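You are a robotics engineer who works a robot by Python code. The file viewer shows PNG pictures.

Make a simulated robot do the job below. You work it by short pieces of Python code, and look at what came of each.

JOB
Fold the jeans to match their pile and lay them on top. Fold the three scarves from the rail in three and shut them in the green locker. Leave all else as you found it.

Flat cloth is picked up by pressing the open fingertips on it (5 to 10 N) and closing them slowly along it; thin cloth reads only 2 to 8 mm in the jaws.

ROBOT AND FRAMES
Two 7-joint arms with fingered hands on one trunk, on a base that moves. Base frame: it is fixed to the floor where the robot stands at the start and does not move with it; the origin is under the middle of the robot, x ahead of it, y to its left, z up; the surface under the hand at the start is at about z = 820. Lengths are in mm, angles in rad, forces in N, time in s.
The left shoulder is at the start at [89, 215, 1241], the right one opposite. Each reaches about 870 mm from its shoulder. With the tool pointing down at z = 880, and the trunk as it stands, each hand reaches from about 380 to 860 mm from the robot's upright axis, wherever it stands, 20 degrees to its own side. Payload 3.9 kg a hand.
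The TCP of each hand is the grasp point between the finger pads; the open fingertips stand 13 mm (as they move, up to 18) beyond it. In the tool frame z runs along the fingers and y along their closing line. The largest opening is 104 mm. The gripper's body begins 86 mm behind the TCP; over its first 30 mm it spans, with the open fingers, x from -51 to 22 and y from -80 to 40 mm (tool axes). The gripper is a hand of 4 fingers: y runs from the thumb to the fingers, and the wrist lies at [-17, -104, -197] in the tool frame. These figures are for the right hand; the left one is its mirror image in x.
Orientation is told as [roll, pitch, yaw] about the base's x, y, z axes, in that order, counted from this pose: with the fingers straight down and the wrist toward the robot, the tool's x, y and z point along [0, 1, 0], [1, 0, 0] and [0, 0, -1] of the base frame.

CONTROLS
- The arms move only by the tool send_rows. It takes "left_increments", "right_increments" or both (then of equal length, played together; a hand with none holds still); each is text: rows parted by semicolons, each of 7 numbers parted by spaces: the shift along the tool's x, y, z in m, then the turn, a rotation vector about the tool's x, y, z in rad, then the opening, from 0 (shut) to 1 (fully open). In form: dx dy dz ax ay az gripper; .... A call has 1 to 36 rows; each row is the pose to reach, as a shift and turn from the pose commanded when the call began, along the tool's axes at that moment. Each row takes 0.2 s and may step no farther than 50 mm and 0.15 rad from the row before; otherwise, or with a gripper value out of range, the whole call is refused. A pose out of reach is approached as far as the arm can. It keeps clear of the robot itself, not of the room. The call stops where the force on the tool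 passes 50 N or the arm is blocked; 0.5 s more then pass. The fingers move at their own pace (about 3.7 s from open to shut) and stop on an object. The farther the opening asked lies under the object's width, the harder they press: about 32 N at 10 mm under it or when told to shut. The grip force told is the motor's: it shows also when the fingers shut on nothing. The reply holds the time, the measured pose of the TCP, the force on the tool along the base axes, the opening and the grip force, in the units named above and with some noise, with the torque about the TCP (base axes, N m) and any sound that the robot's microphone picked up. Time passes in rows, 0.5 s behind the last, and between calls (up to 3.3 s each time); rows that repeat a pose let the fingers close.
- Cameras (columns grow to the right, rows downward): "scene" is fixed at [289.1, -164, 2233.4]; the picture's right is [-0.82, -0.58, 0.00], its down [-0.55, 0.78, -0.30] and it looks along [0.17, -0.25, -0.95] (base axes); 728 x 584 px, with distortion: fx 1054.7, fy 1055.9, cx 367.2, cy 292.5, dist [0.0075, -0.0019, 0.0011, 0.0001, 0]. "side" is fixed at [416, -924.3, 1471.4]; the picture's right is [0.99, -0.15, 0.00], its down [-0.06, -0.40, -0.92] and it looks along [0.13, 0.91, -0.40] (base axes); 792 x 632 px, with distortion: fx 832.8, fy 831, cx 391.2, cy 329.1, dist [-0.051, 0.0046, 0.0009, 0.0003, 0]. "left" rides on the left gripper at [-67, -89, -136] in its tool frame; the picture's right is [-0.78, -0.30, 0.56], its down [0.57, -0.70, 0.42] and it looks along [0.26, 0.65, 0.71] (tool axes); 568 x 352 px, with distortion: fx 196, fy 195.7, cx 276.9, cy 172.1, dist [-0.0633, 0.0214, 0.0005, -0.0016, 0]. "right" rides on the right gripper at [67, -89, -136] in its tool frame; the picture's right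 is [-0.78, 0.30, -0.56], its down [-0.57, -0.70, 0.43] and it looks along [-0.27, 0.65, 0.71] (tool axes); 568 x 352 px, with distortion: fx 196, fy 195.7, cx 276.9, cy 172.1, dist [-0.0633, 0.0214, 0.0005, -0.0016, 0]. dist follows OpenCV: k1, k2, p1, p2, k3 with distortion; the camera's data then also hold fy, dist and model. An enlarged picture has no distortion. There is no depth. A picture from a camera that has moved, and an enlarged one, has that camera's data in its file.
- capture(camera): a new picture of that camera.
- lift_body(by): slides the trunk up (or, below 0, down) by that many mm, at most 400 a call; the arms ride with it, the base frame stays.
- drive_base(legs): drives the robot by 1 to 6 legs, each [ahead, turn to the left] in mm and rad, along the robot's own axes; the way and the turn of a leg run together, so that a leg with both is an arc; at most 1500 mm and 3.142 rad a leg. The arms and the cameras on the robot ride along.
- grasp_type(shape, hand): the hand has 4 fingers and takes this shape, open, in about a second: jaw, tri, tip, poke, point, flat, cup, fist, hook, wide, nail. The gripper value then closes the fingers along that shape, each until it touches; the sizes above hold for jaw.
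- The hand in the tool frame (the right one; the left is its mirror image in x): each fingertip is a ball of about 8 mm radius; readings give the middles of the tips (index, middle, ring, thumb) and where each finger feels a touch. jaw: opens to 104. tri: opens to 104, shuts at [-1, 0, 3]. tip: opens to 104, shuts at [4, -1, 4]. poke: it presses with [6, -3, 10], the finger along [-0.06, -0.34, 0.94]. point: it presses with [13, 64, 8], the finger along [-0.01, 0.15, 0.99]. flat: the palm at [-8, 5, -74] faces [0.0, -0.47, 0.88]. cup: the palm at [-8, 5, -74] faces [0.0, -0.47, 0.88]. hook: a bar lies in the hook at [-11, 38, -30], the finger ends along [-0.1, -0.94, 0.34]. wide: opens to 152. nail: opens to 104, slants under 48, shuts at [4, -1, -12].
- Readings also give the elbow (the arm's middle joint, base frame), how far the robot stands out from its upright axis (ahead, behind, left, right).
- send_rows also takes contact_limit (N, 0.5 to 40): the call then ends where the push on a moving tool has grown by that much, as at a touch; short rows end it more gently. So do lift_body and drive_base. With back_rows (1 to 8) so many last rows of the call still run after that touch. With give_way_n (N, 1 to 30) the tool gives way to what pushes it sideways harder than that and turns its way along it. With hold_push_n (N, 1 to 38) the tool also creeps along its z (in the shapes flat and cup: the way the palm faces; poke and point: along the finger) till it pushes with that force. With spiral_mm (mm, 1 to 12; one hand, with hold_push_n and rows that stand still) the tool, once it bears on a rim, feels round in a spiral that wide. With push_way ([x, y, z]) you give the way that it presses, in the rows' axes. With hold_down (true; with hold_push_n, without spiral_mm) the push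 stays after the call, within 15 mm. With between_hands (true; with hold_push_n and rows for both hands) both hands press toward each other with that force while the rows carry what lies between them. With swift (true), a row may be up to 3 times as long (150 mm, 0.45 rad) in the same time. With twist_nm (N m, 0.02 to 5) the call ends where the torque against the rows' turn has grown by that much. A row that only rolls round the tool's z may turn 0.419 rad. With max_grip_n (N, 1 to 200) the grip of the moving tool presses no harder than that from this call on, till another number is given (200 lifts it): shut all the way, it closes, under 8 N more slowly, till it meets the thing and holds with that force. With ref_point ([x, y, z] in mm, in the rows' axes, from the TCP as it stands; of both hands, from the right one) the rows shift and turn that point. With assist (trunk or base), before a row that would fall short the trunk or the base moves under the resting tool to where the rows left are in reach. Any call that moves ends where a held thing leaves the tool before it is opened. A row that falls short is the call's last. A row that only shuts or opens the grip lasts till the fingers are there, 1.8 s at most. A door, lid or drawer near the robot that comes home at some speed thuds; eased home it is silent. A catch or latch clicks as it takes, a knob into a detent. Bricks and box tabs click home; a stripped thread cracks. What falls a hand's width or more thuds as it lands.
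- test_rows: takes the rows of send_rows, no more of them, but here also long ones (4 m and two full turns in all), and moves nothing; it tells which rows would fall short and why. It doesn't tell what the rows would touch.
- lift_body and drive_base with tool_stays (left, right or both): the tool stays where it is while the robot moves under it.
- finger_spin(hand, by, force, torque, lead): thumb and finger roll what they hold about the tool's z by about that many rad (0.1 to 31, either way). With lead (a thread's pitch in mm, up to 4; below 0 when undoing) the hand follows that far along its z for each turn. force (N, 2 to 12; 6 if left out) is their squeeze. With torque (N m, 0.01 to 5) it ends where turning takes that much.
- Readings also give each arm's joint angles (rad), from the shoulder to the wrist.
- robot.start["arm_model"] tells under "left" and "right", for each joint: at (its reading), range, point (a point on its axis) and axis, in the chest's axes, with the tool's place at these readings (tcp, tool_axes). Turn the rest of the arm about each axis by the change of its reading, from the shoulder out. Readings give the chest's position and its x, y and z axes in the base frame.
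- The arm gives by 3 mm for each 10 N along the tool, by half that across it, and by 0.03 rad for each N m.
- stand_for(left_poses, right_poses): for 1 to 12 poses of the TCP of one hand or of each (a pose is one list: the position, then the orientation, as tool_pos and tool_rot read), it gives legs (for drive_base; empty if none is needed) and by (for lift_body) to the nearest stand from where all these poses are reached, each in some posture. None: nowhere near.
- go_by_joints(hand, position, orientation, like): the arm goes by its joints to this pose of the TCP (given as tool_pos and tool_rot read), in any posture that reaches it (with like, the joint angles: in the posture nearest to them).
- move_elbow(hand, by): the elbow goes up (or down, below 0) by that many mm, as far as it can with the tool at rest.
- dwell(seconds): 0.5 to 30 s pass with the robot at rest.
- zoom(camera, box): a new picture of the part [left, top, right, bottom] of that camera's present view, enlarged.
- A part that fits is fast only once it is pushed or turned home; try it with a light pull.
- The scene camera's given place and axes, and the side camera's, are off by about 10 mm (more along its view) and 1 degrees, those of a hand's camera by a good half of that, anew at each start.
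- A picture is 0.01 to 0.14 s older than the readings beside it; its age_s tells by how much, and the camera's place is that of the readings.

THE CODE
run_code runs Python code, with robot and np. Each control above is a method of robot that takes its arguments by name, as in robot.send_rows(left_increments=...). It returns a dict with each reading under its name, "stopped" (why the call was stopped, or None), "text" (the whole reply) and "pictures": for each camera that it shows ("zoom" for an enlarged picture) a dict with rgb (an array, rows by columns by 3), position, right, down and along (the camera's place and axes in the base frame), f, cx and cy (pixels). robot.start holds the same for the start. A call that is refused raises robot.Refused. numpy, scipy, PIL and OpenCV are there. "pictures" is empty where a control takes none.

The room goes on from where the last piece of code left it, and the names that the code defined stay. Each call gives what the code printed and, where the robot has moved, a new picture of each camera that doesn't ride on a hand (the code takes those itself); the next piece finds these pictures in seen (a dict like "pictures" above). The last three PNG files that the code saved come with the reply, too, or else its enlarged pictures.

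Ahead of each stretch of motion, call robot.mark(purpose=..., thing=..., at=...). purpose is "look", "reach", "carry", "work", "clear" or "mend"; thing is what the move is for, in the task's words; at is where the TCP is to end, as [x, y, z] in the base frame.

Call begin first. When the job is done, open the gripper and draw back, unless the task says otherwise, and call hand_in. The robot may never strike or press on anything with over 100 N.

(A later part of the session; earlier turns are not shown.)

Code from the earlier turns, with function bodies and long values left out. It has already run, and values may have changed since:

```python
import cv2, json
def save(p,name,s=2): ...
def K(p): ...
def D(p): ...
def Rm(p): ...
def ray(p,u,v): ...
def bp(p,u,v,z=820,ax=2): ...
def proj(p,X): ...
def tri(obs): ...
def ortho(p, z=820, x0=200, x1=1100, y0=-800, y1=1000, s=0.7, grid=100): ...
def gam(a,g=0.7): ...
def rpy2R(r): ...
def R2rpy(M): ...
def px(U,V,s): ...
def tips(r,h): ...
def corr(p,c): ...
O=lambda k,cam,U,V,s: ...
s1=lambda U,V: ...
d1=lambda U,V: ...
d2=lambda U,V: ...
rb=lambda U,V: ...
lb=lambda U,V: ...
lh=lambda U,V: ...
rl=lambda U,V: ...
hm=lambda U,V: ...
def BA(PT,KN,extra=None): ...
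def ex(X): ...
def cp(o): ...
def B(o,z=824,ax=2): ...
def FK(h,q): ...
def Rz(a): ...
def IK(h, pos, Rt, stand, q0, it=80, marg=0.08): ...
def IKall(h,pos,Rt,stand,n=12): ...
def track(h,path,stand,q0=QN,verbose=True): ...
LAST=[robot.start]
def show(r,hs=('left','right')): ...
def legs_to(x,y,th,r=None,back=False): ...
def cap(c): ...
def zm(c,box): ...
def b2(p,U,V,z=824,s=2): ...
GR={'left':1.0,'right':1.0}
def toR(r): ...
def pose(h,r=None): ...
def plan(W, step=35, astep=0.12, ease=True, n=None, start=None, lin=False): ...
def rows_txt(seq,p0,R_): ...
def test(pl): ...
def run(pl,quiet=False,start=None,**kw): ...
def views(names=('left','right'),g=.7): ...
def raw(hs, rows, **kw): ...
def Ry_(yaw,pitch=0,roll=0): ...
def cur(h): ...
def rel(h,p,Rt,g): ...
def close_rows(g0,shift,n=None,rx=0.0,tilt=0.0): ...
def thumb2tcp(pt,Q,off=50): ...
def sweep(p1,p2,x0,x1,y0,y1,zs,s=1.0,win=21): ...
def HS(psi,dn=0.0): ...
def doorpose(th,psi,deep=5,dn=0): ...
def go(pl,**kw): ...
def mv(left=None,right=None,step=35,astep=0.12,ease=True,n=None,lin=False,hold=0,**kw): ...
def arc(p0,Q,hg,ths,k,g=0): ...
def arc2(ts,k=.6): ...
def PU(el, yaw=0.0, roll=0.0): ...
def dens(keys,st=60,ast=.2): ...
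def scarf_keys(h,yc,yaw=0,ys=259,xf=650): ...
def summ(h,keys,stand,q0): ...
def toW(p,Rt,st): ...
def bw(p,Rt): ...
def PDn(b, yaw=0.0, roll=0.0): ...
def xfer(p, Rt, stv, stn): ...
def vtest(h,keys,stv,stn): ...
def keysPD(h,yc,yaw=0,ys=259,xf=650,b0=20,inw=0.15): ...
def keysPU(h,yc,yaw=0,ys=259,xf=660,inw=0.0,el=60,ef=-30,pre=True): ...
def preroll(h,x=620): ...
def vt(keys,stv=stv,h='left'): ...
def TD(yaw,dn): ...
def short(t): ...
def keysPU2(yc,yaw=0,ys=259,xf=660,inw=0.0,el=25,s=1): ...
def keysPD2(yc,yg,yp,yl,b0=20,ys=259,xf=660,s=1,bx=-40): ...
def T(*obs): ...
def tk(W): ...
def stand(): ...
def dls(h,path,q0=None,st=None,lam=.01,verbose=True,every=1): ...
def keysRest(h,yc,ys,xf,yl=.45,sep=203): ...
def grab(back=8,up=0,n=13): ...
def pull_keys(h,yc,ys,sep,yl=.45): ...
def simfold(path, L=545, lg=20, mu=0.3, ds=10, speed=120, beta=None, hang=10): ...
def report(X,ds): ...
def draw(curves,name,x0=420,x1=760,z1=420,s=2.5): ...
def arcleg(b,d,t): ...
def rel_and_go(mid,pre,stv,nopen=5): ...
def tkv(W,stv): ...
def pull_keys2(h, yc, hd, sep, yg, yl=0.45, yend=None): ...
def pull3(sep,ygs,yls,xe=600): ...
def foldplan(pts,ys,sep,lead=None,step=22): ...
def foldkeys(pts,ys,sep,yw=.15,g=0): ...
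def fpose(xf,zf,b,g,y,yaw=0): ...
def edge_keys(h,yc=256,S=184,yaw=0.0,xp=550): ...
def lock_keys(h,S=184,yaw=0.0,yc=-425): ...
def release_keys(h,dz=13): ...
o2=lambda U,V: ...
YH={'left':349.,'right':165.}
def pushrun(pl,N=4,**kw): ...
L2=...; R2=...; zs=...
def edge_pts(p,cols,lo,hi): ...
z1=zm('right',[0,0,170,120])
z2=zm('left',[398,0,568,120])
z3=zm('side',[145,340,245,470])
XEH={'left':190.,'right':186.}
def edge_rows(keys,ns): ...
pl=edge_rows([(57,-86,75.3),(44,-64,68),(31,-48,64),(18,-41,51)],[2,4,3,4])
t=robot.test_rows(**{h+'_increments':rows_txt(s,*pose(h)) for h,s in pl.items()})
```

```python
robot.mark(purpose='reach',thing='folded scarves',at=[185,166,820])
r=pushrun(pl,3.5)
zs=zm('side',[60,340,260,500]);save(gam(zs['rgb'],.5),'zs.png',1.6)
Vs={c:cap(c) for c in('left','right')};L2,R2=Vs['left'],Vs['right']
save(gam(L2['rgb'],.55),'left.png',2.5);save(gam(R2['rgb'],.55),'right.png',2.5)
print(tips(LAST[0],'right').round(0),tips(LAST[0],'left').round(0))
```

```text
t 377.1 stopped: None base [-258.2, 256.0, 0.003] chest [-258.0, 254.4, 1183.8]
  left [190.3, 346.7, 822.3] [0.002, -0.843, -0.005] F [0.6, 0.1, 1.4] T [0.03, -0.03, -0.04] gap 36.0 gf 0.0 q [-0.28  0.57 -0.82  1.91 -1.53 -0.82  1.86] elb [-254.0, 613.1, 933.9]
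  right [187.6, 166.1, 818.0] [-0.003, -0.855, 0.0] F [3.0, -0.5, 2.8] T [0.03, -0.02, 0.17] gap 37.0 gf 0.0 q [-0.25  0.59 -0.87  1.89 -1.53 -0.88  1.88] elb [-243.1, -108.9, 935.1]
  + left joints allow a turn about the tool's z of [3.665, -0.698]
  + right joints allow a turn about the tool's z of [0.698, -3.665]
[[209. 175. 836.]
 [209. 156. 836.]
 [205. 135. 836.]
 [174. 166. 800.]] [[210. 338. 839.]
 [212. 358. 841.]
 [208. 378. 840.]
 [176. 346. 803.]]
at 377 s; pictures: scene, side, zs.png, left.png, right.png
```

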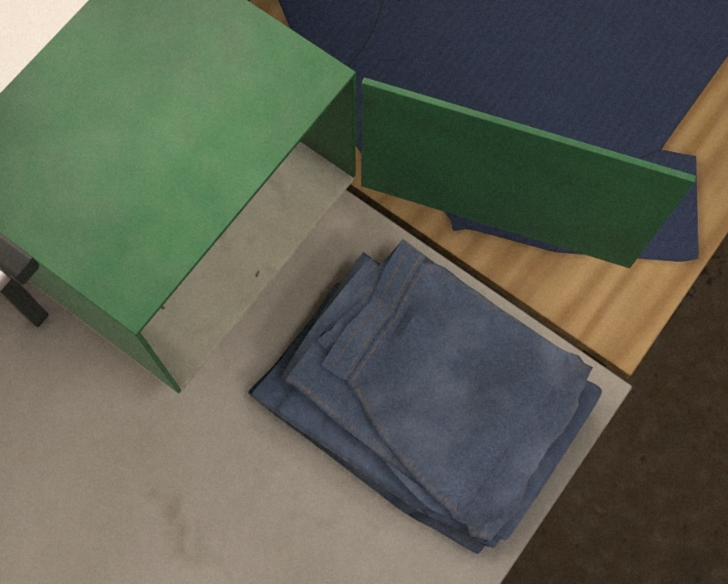

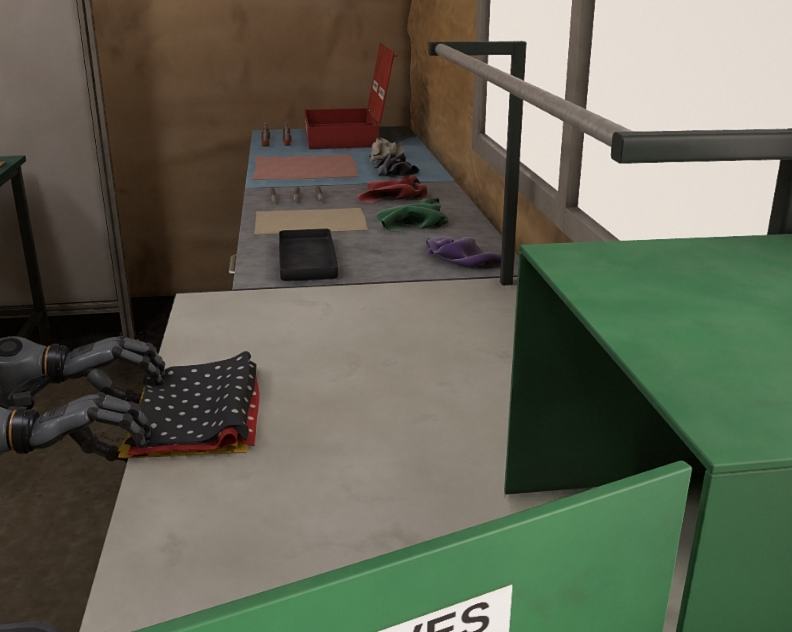

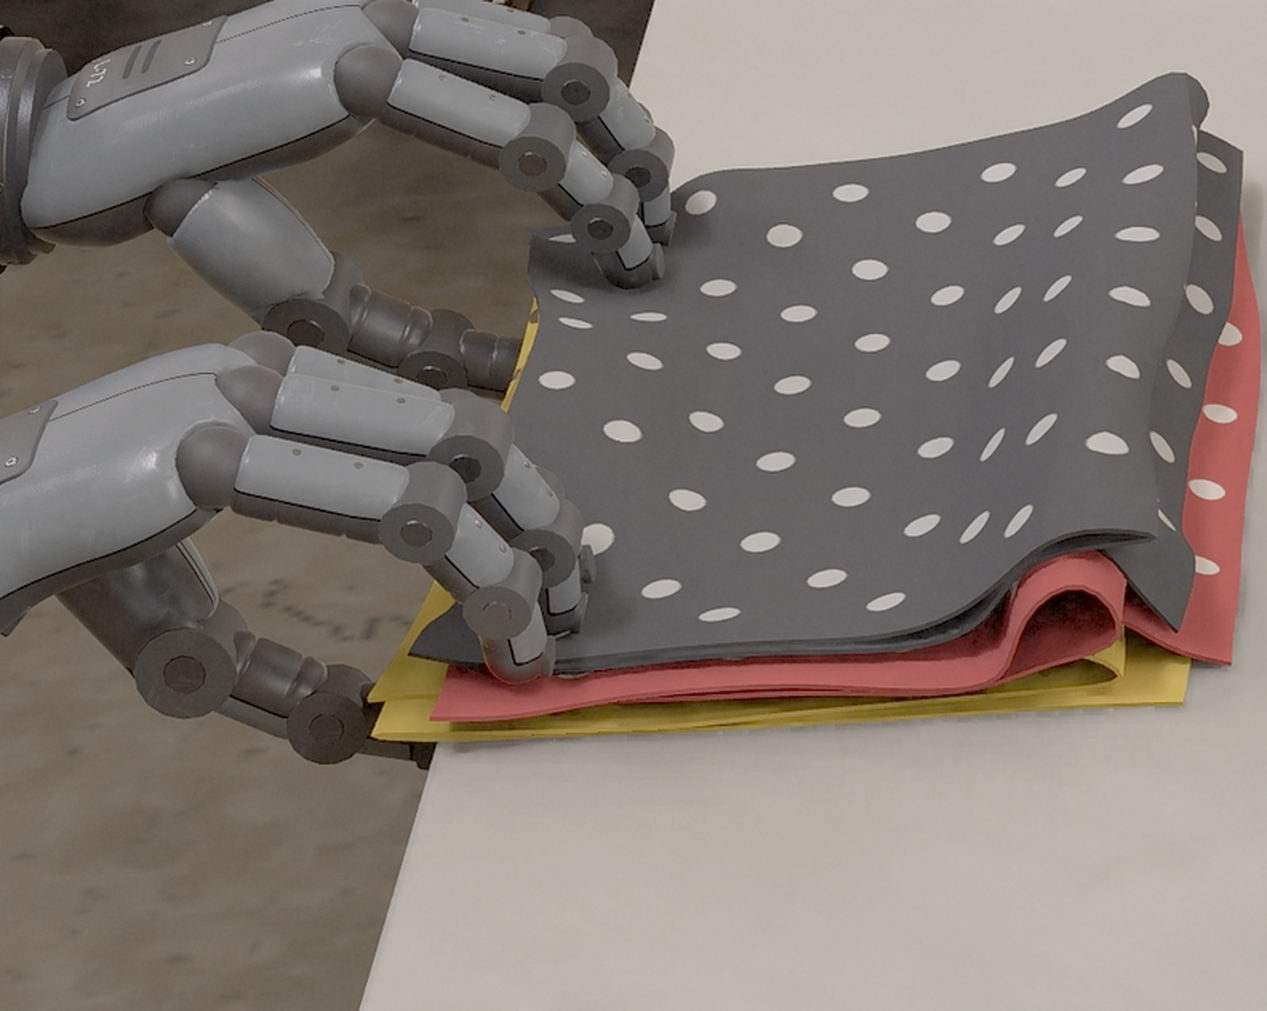

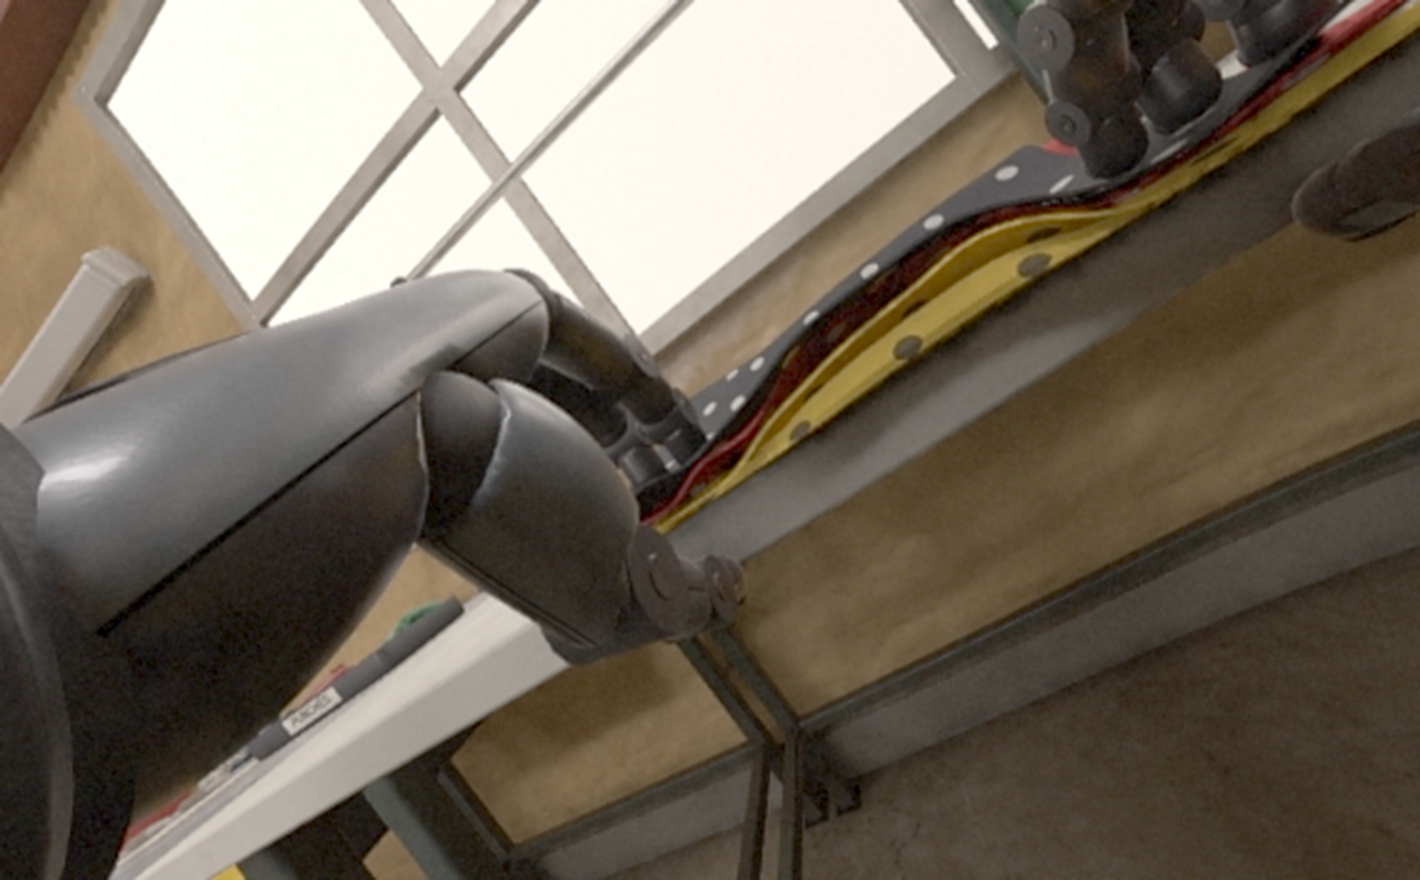

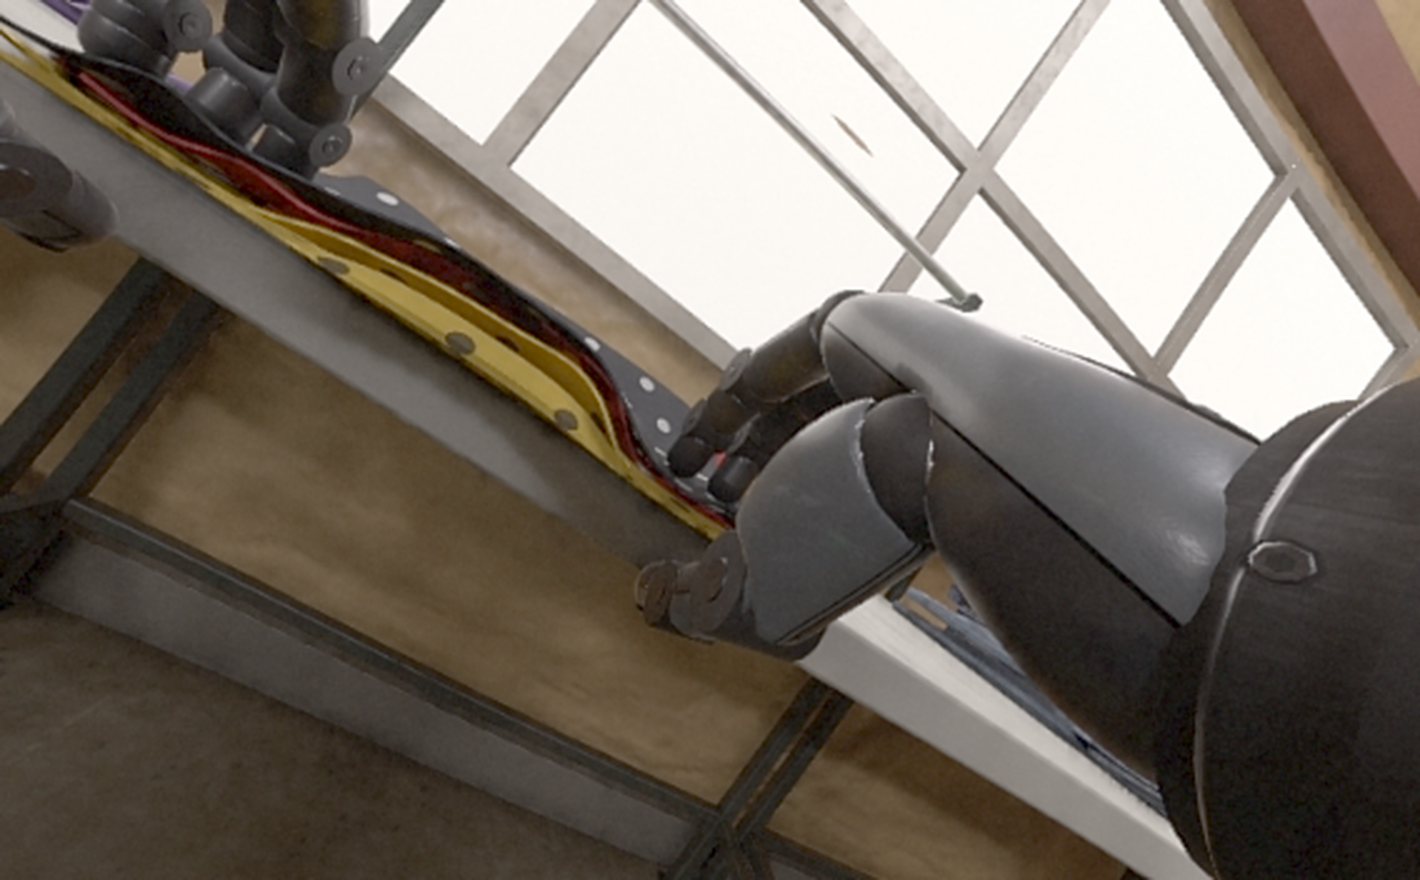

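```python
pl=edge_rows([(11,-39,40),(1,-38,26)],[4,4])
for h in pl:
    p,Q,g=pl[h][-1];pl[h]+=[(p+[-1,0,1.],Q,0)]*4
for p,Q,g in pl['right']: print(p.round(0),round(g,2),'thumb',(p+Q@[0,-9-51*g,3]).round(0))
robot.mark(purpose='reach',thing='folded scarves',at=pl['right'][-1][0].round().tolist())
r=pushrun(pl,3.5)
zs=zm('side',[60,340,260,500]);save(gam(zs['rgb'],.5),'zs.png',1.6)
Vs={c:cap(c) for c in('left','right')};L2,R2=Vs['left'],Vs['right']
save(gam(L2['rgb'],.55),'left.png',2.5);save(gam(R2['rgb'],.55),'right.png',2.5)
print(tips(LAST[0],'right').round(0),tips(LAST[0],'left').round(0),r['left_fingertips'],r['right_fingertips'])
```

```text
[186. 166. 819.] 0.31 thumb [172. 166. 798.]
[184. 166. 820.] 0.28 thumb [171. 166. 800.]
[182. 166. 821.] 0.26 thumb [170. 166. 802.]
[180. 166. 822.] 0.23 thumb [169. 166. 804.]
[179. 166. 823.] 0.2 thumb [169. 166. 806.]
[177. 166. 824.] 0.16 thumb [169. 166. 809.]
[176. 166. 826.] 0.13 thumb [169. 166. 811.]
[175. 166. 827.] 0.1 thumb [168. 166. 814.]
[174. 166. 828.] 0 thumb [170. 166. 819.]
[174. 166. 828.] 0 thumb [170. 166. 819.]
[174. 166. 828.] 0 thumb [170. 166. 819.]
[174. 166. 828.] 0 thumb [170. 166. 819.]
t 380.3 stopped: None base [-258.2, 256.0, 0.003] chest [-258.9, 254.8, 1183.7]
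  left [177.3, 347.9, 831.2] [0.003, -0.915, 0.0] F [0.1, 0.3, 4.9] T [0.11, -0.08, -0.04] gap 7.0 gf 0.0 q [-0.29  0.6  -0.84  1.92 -1.64 -0.88  1.95] elb [-257.1, 620.1, 939.0]
  right [173.9, 166.3, 831.3] [0.007, -0.911, -0.005] F [4.7, -0.4, 8.8] T [-0.04, -0.13, 0.21] gap 0.5 gf 31.8 q [-0.27  0.62 -0.88  1.92 -1.61 -0.92  1.94] elb [-248.0, -115.9, 941.0]
  + left_mean force [0.44, -0.08, 3.64]
  + right_mean force [3.83, -0.56, 6.64]
  + left joints allow a turn about the tool's z of [4.712, -0.698]
  + right joints allow a turn about the tool's z of [0.698, -4.712]
[[185. 173. 838.]
 [186. 155. 839.]
 [181. 136. 837.]
 [172. 166. 824.]] [[189. 340. 839.]
 [188. 359. 837.]
 [182. 378. 834.]
 [171. 348. 818.]] [[-8.3, 12.9, 4.4], [11.4, 11.7, 5.1], [29.6, 4.8, 2.0], [-0.1, -14.8, 3.0]] [[7.1, 12.7, 4.8], [-10.8, 13.2, 4.8], [-30.6, 8.9, 1.6], [-0.8, -7.5, 3.0]]
at 382 s; pictures: scene, side, zs.png, left.png, right.png
```

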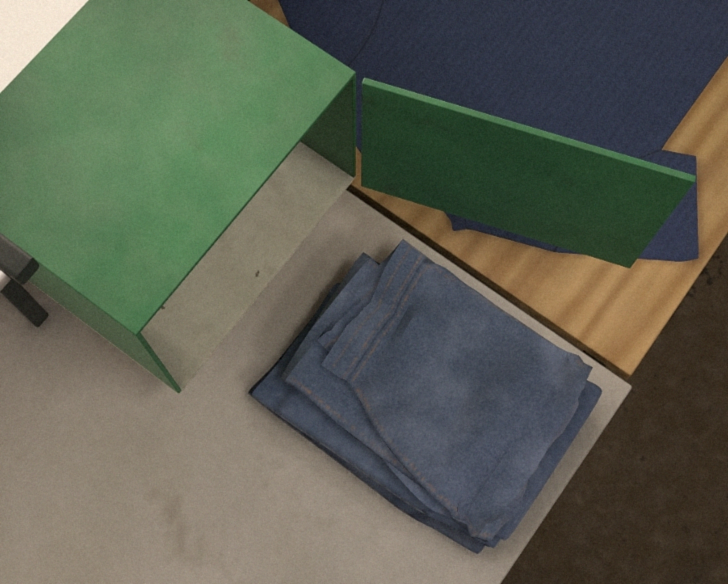

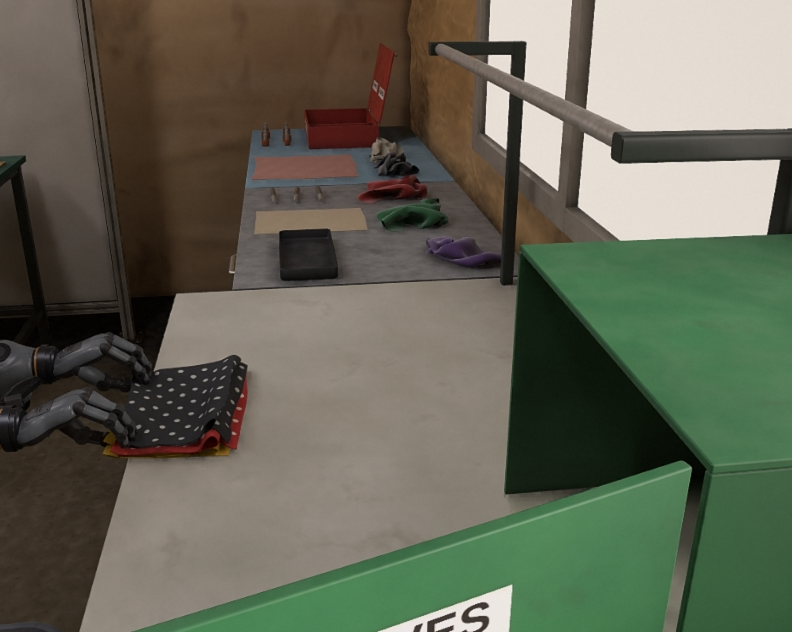

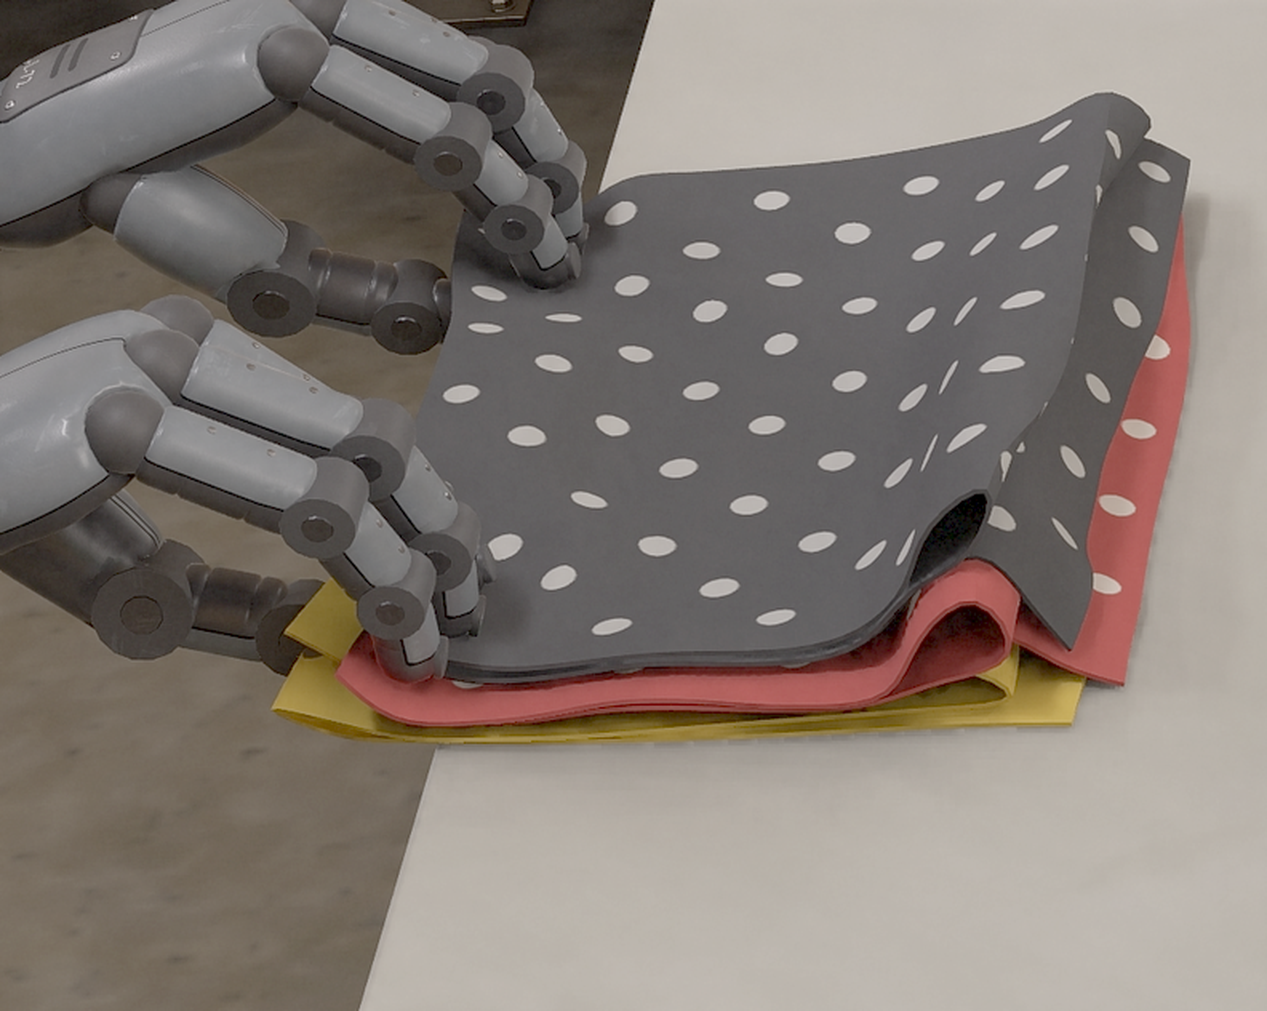

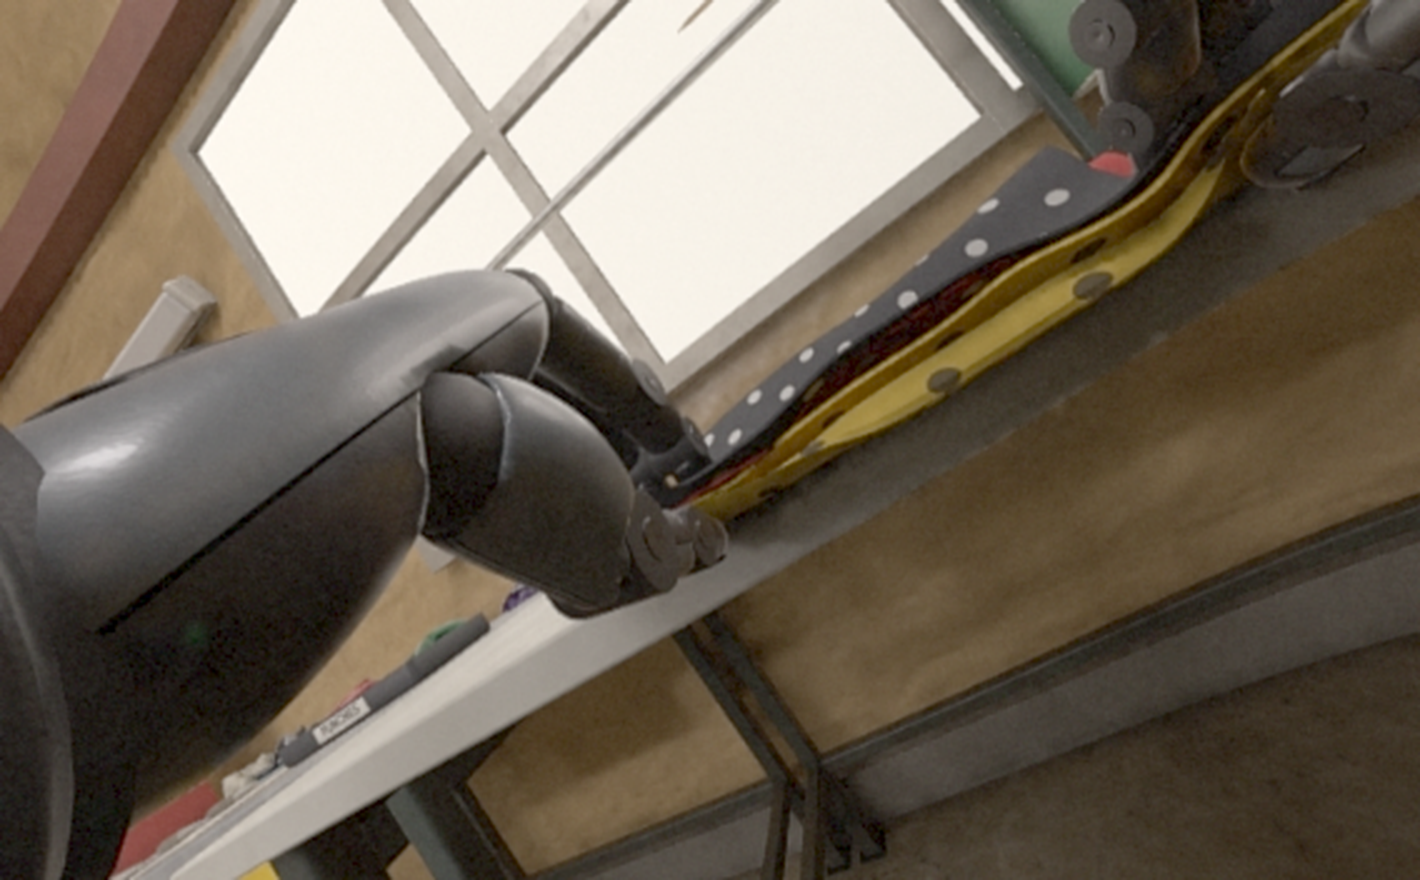

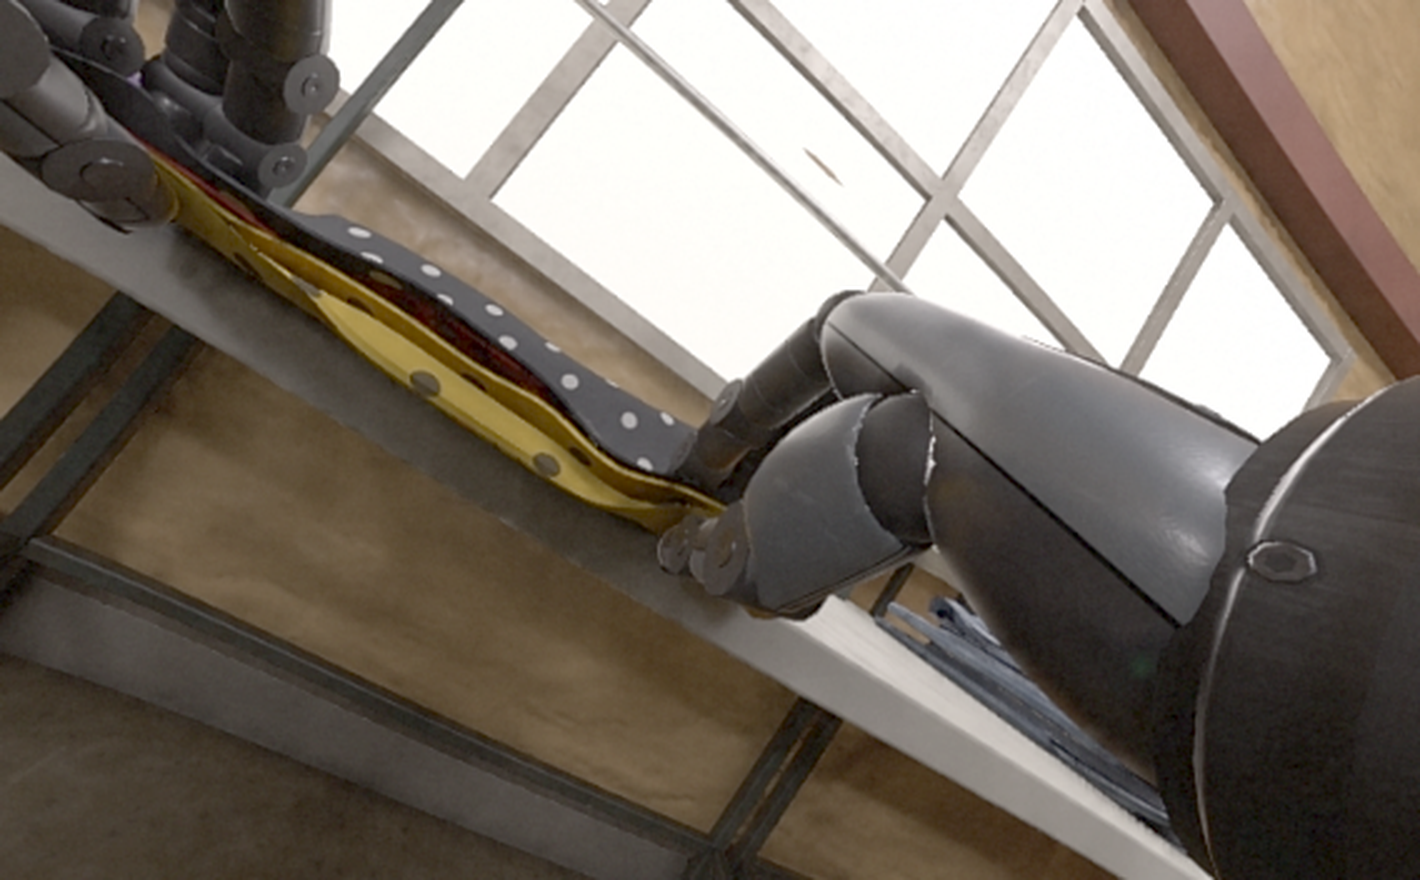

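```python
r=robot.capture(camera='left')
print({k:r[k] for k in r if k.startswith(('left_f','left_g','right_f','right_g','left_t','right_t','t')) and k!='text'})
z1=zm('right',[0,0,170,120]);save(gam(z1['rgb'],.45),'z1.png',2.2)
z2=zm('left',[398,0,568,120]);save(gam(z2['rgb'],.45),'z2.png',2.2)
z3=zm('side',[80,340,180,470]);save(gam(z3['rgb'],.45),'z3.png',1.6)
```

```text
{'taken': ''}
at 384 s; pictures: z1.png, z2.png, z3.png
```

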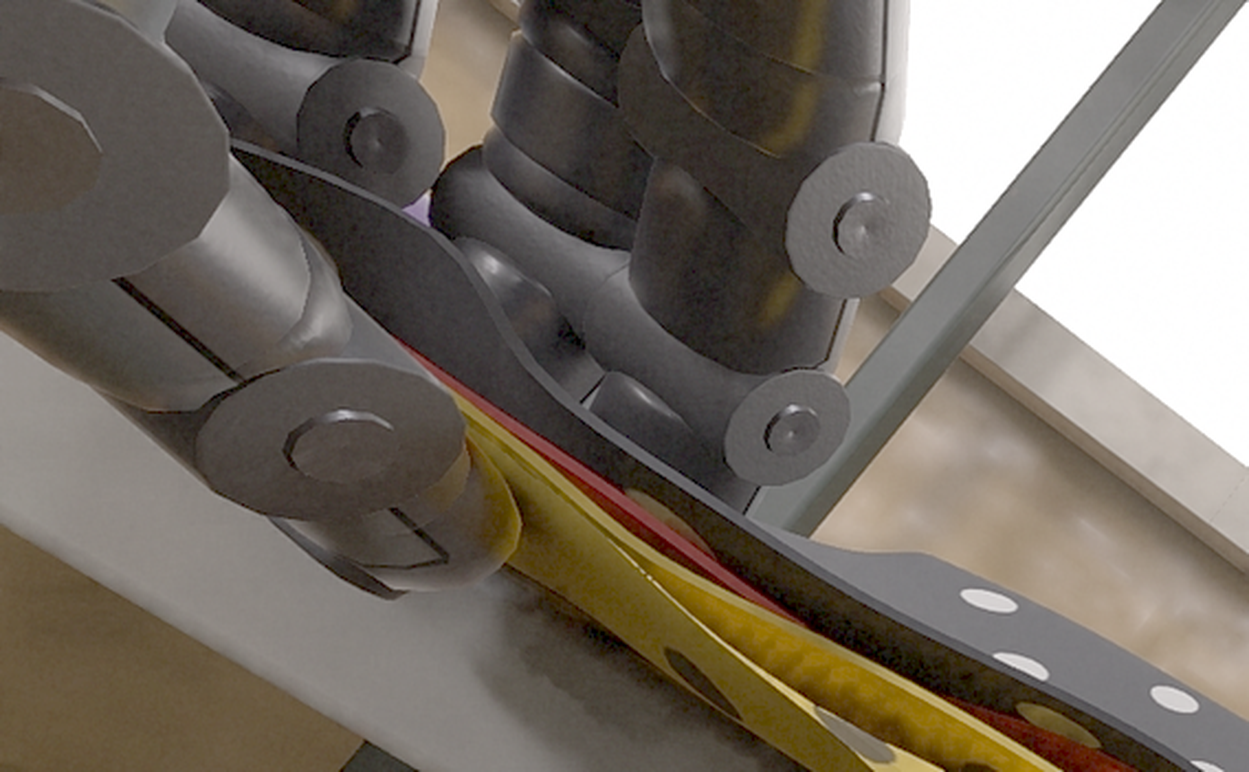

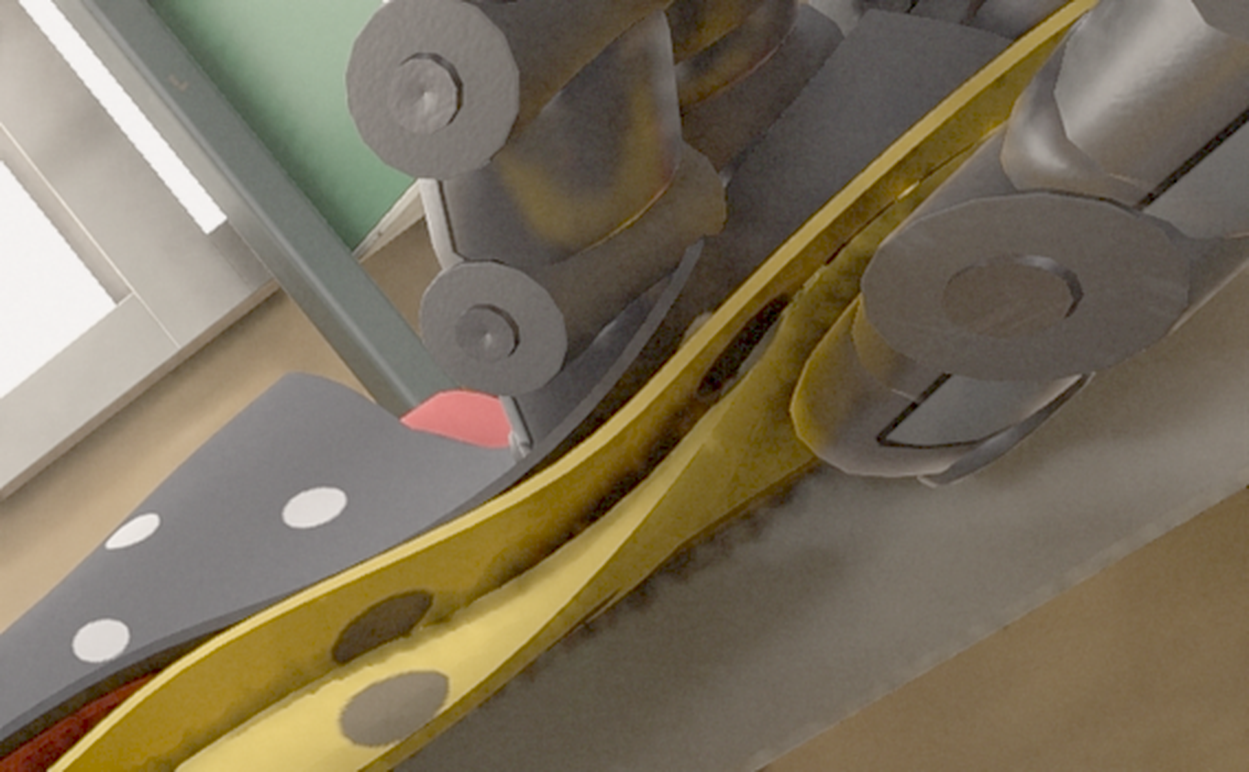

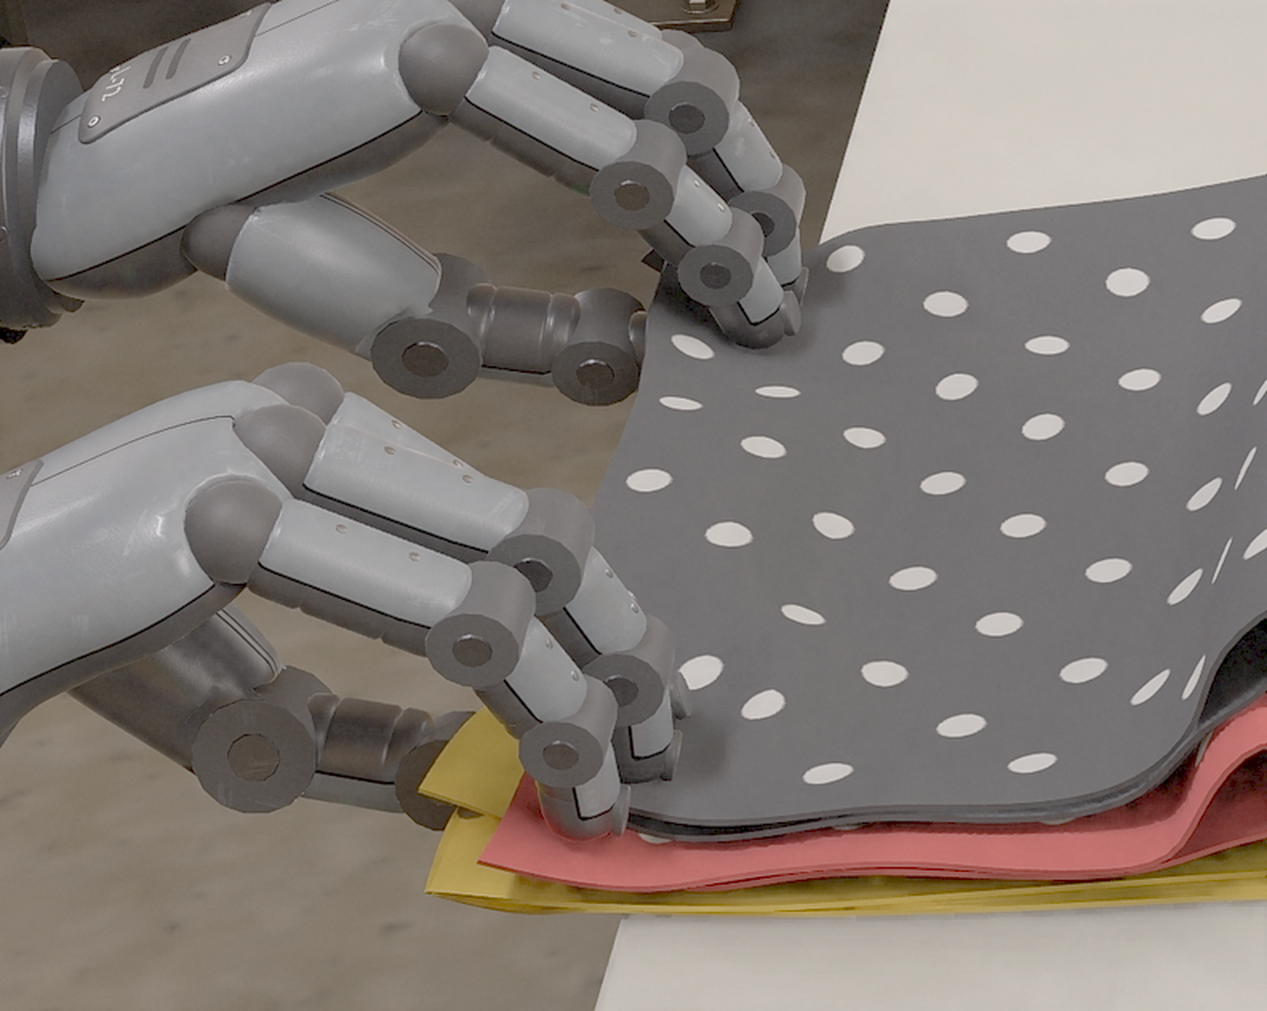

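```python
v=views()
s=zm('side',[120,200,520,480]); save(s,'side.png',1.5)
print(GR, LAST[0]['text'])
```

```text
{'left': 0, 'right': 0} t: 380.3
left_tool_pos: [177.3, 347.9, 831.2]
left_tool_rot: [0.003, -0.915, 0.0]
left_ft_force: [0.1, 0.3, 4.9]
left_mean force: [0.44, -0.08, 3.64]
left_wrist_torque: [0.11, -0.08, -0.04]
left_finger_gap: 7.0
left_grasp_force: 0.0
left_shape: jaw
left_fingertips: [[-8.3, 12.9, 4.4], [11.4, 11.7, 5.1], [29.6, 4.8, 2.0], [-0.1, -14.8, 3.0]]
left_joint angles: [-0.291, 0.597, -0.841, 1.915, -1.642, -0.88, 1.95]
left_elbow: [-257.1, 620.1, 939.0]
right_tool_pos: [173.9, 166.3, 831.3]
right_tool_rot: [0.007, -0.911, -0.005]
right_ft_force: [4.7, -0.4, 8.8]
right_mean force: [3.83, -0.56, 6.64]
right_wrist_torque: [-0.04, -0.13, 0.21]
right_finger_gap: 0.5
right_grasp_force: 31.8
right_shape: jaw
right_fingertips: [[7.1, 12.7, 4.8], [-10.8, 13.2, 4.8], [-30.6, 8.9, 1.6], [-0.8, -7.5, 3.0]]
right_joint angles: [-0.269, 0.621, -0.881, 1.922, -1.611, -0.922, 1.944]
right_elbow: [-248.0, -115.9, 941.0]
left joints allow a turn about the tool's z of: [4.712, -0.698]
right joints allow a turn about the tool's z of: [0.698, -4.712]
trunk travel left (down, up): [-637.0, 303.0]
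robot x, y, heading: [-258.2, 256.0, 0.003]
stands out: [460.0, 240.0, 440.0, 450.0]
chest position: [-258.9, 254.8, 1183.7]
chest axes: [[1.0, 0.0034, 0.0012], [-0.0034, 1.0, -0.0002], [-0.0012, 0.0002, 1.0]]
at 384 s; pictures: left.png, right.png, side.png
```

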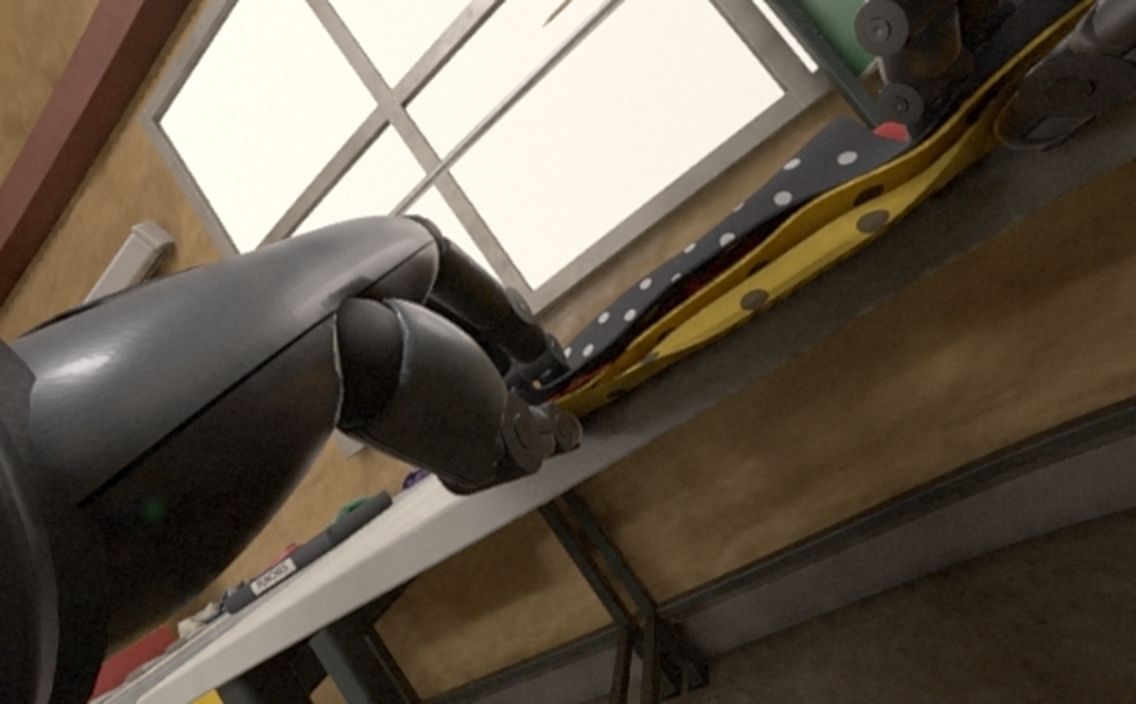

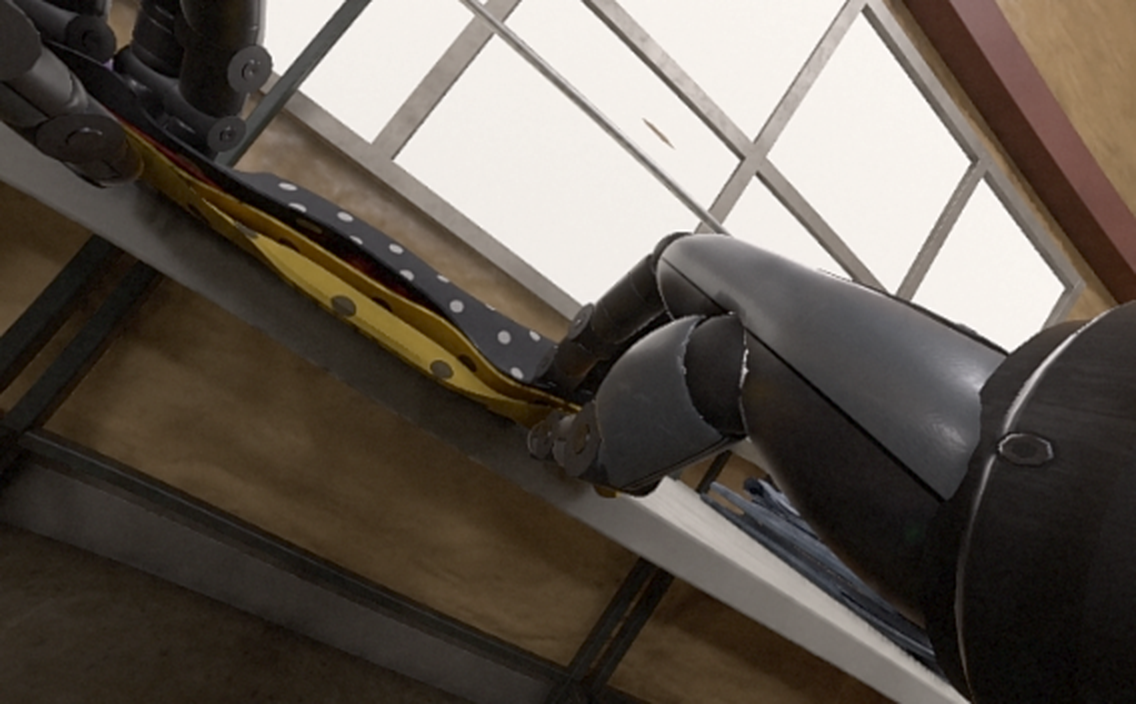

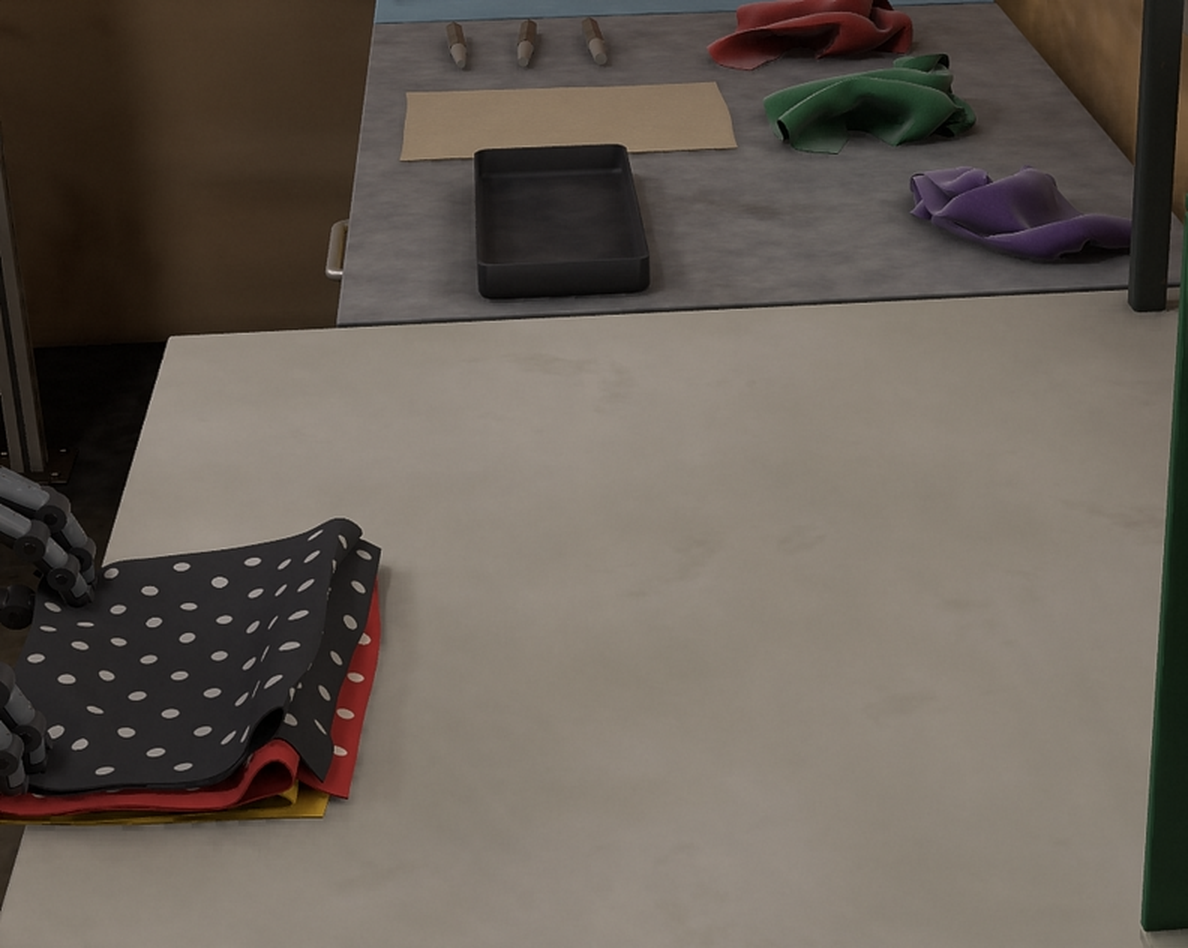

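```python
robot.mark(purpose='reach',thing='the three folded scarves',at=[176,257,834])
W={}
for h in ('left','right'):
    p,Q=pose(h);W[h]=[(p+[0,0,1],Q,0),(p+[0,0,2],Q,0),(p+[0,0,3],Q,0),(p+[0,0,3],Q,0)]
r=run(W)
for h in ('left','right'): print(h,r[h+'_fingertips'],{k:v for k,v in r.items() if k.startswith(h) and 'touch' in k})
v=views()
```

```text
t 385.1 stopped: None base [-258.2, 256.1, 0.003] chest [-258.5, 254.6, 1183.6]
  left [177.6, 347.6, 835.8] [0.002, -0.92, 0.002] F [1.8, -0.3, 6.8] T [0.04, -0.15, 0.01] gap 1.9 gf 31.8 q [-0.29  0.6  -0.84  1.92 -1.64 -0.88  1.94] elb [-258.1, 619.9, 938.9]
  right [173.3, 166.5, 832.7] [0.007, -0.909, -0.005] F [3.7, -0.1, 6.7] T [0.02, -0.1, 0.19] gap 0.0 gf 32.0 q [-0.27  0.62 -0.88  1.93 -1.61 -0.92  1.94] elb [-249.1, -116.0, 940.9]
  + left joints allow a turn about the tool's z of [4.712, -0.698]
  + right joints allow a turn about the tool's z of [0.698, -4.712]
left [[-8.3, 12.9, 4.4], [10.6, 10.7, 4.8], [29.5, 4.0, -1.6], [0.4, -7.8, 2.1]] {}
right [[7.8, 10.9, 5.7], [-10.8, 13.2, 4.8], [-29.9, 7.8, -0.3], [-3.6, -7.5, 1.9]] {}
at 385 s; pictures: scene, side, left.png, right.png
```

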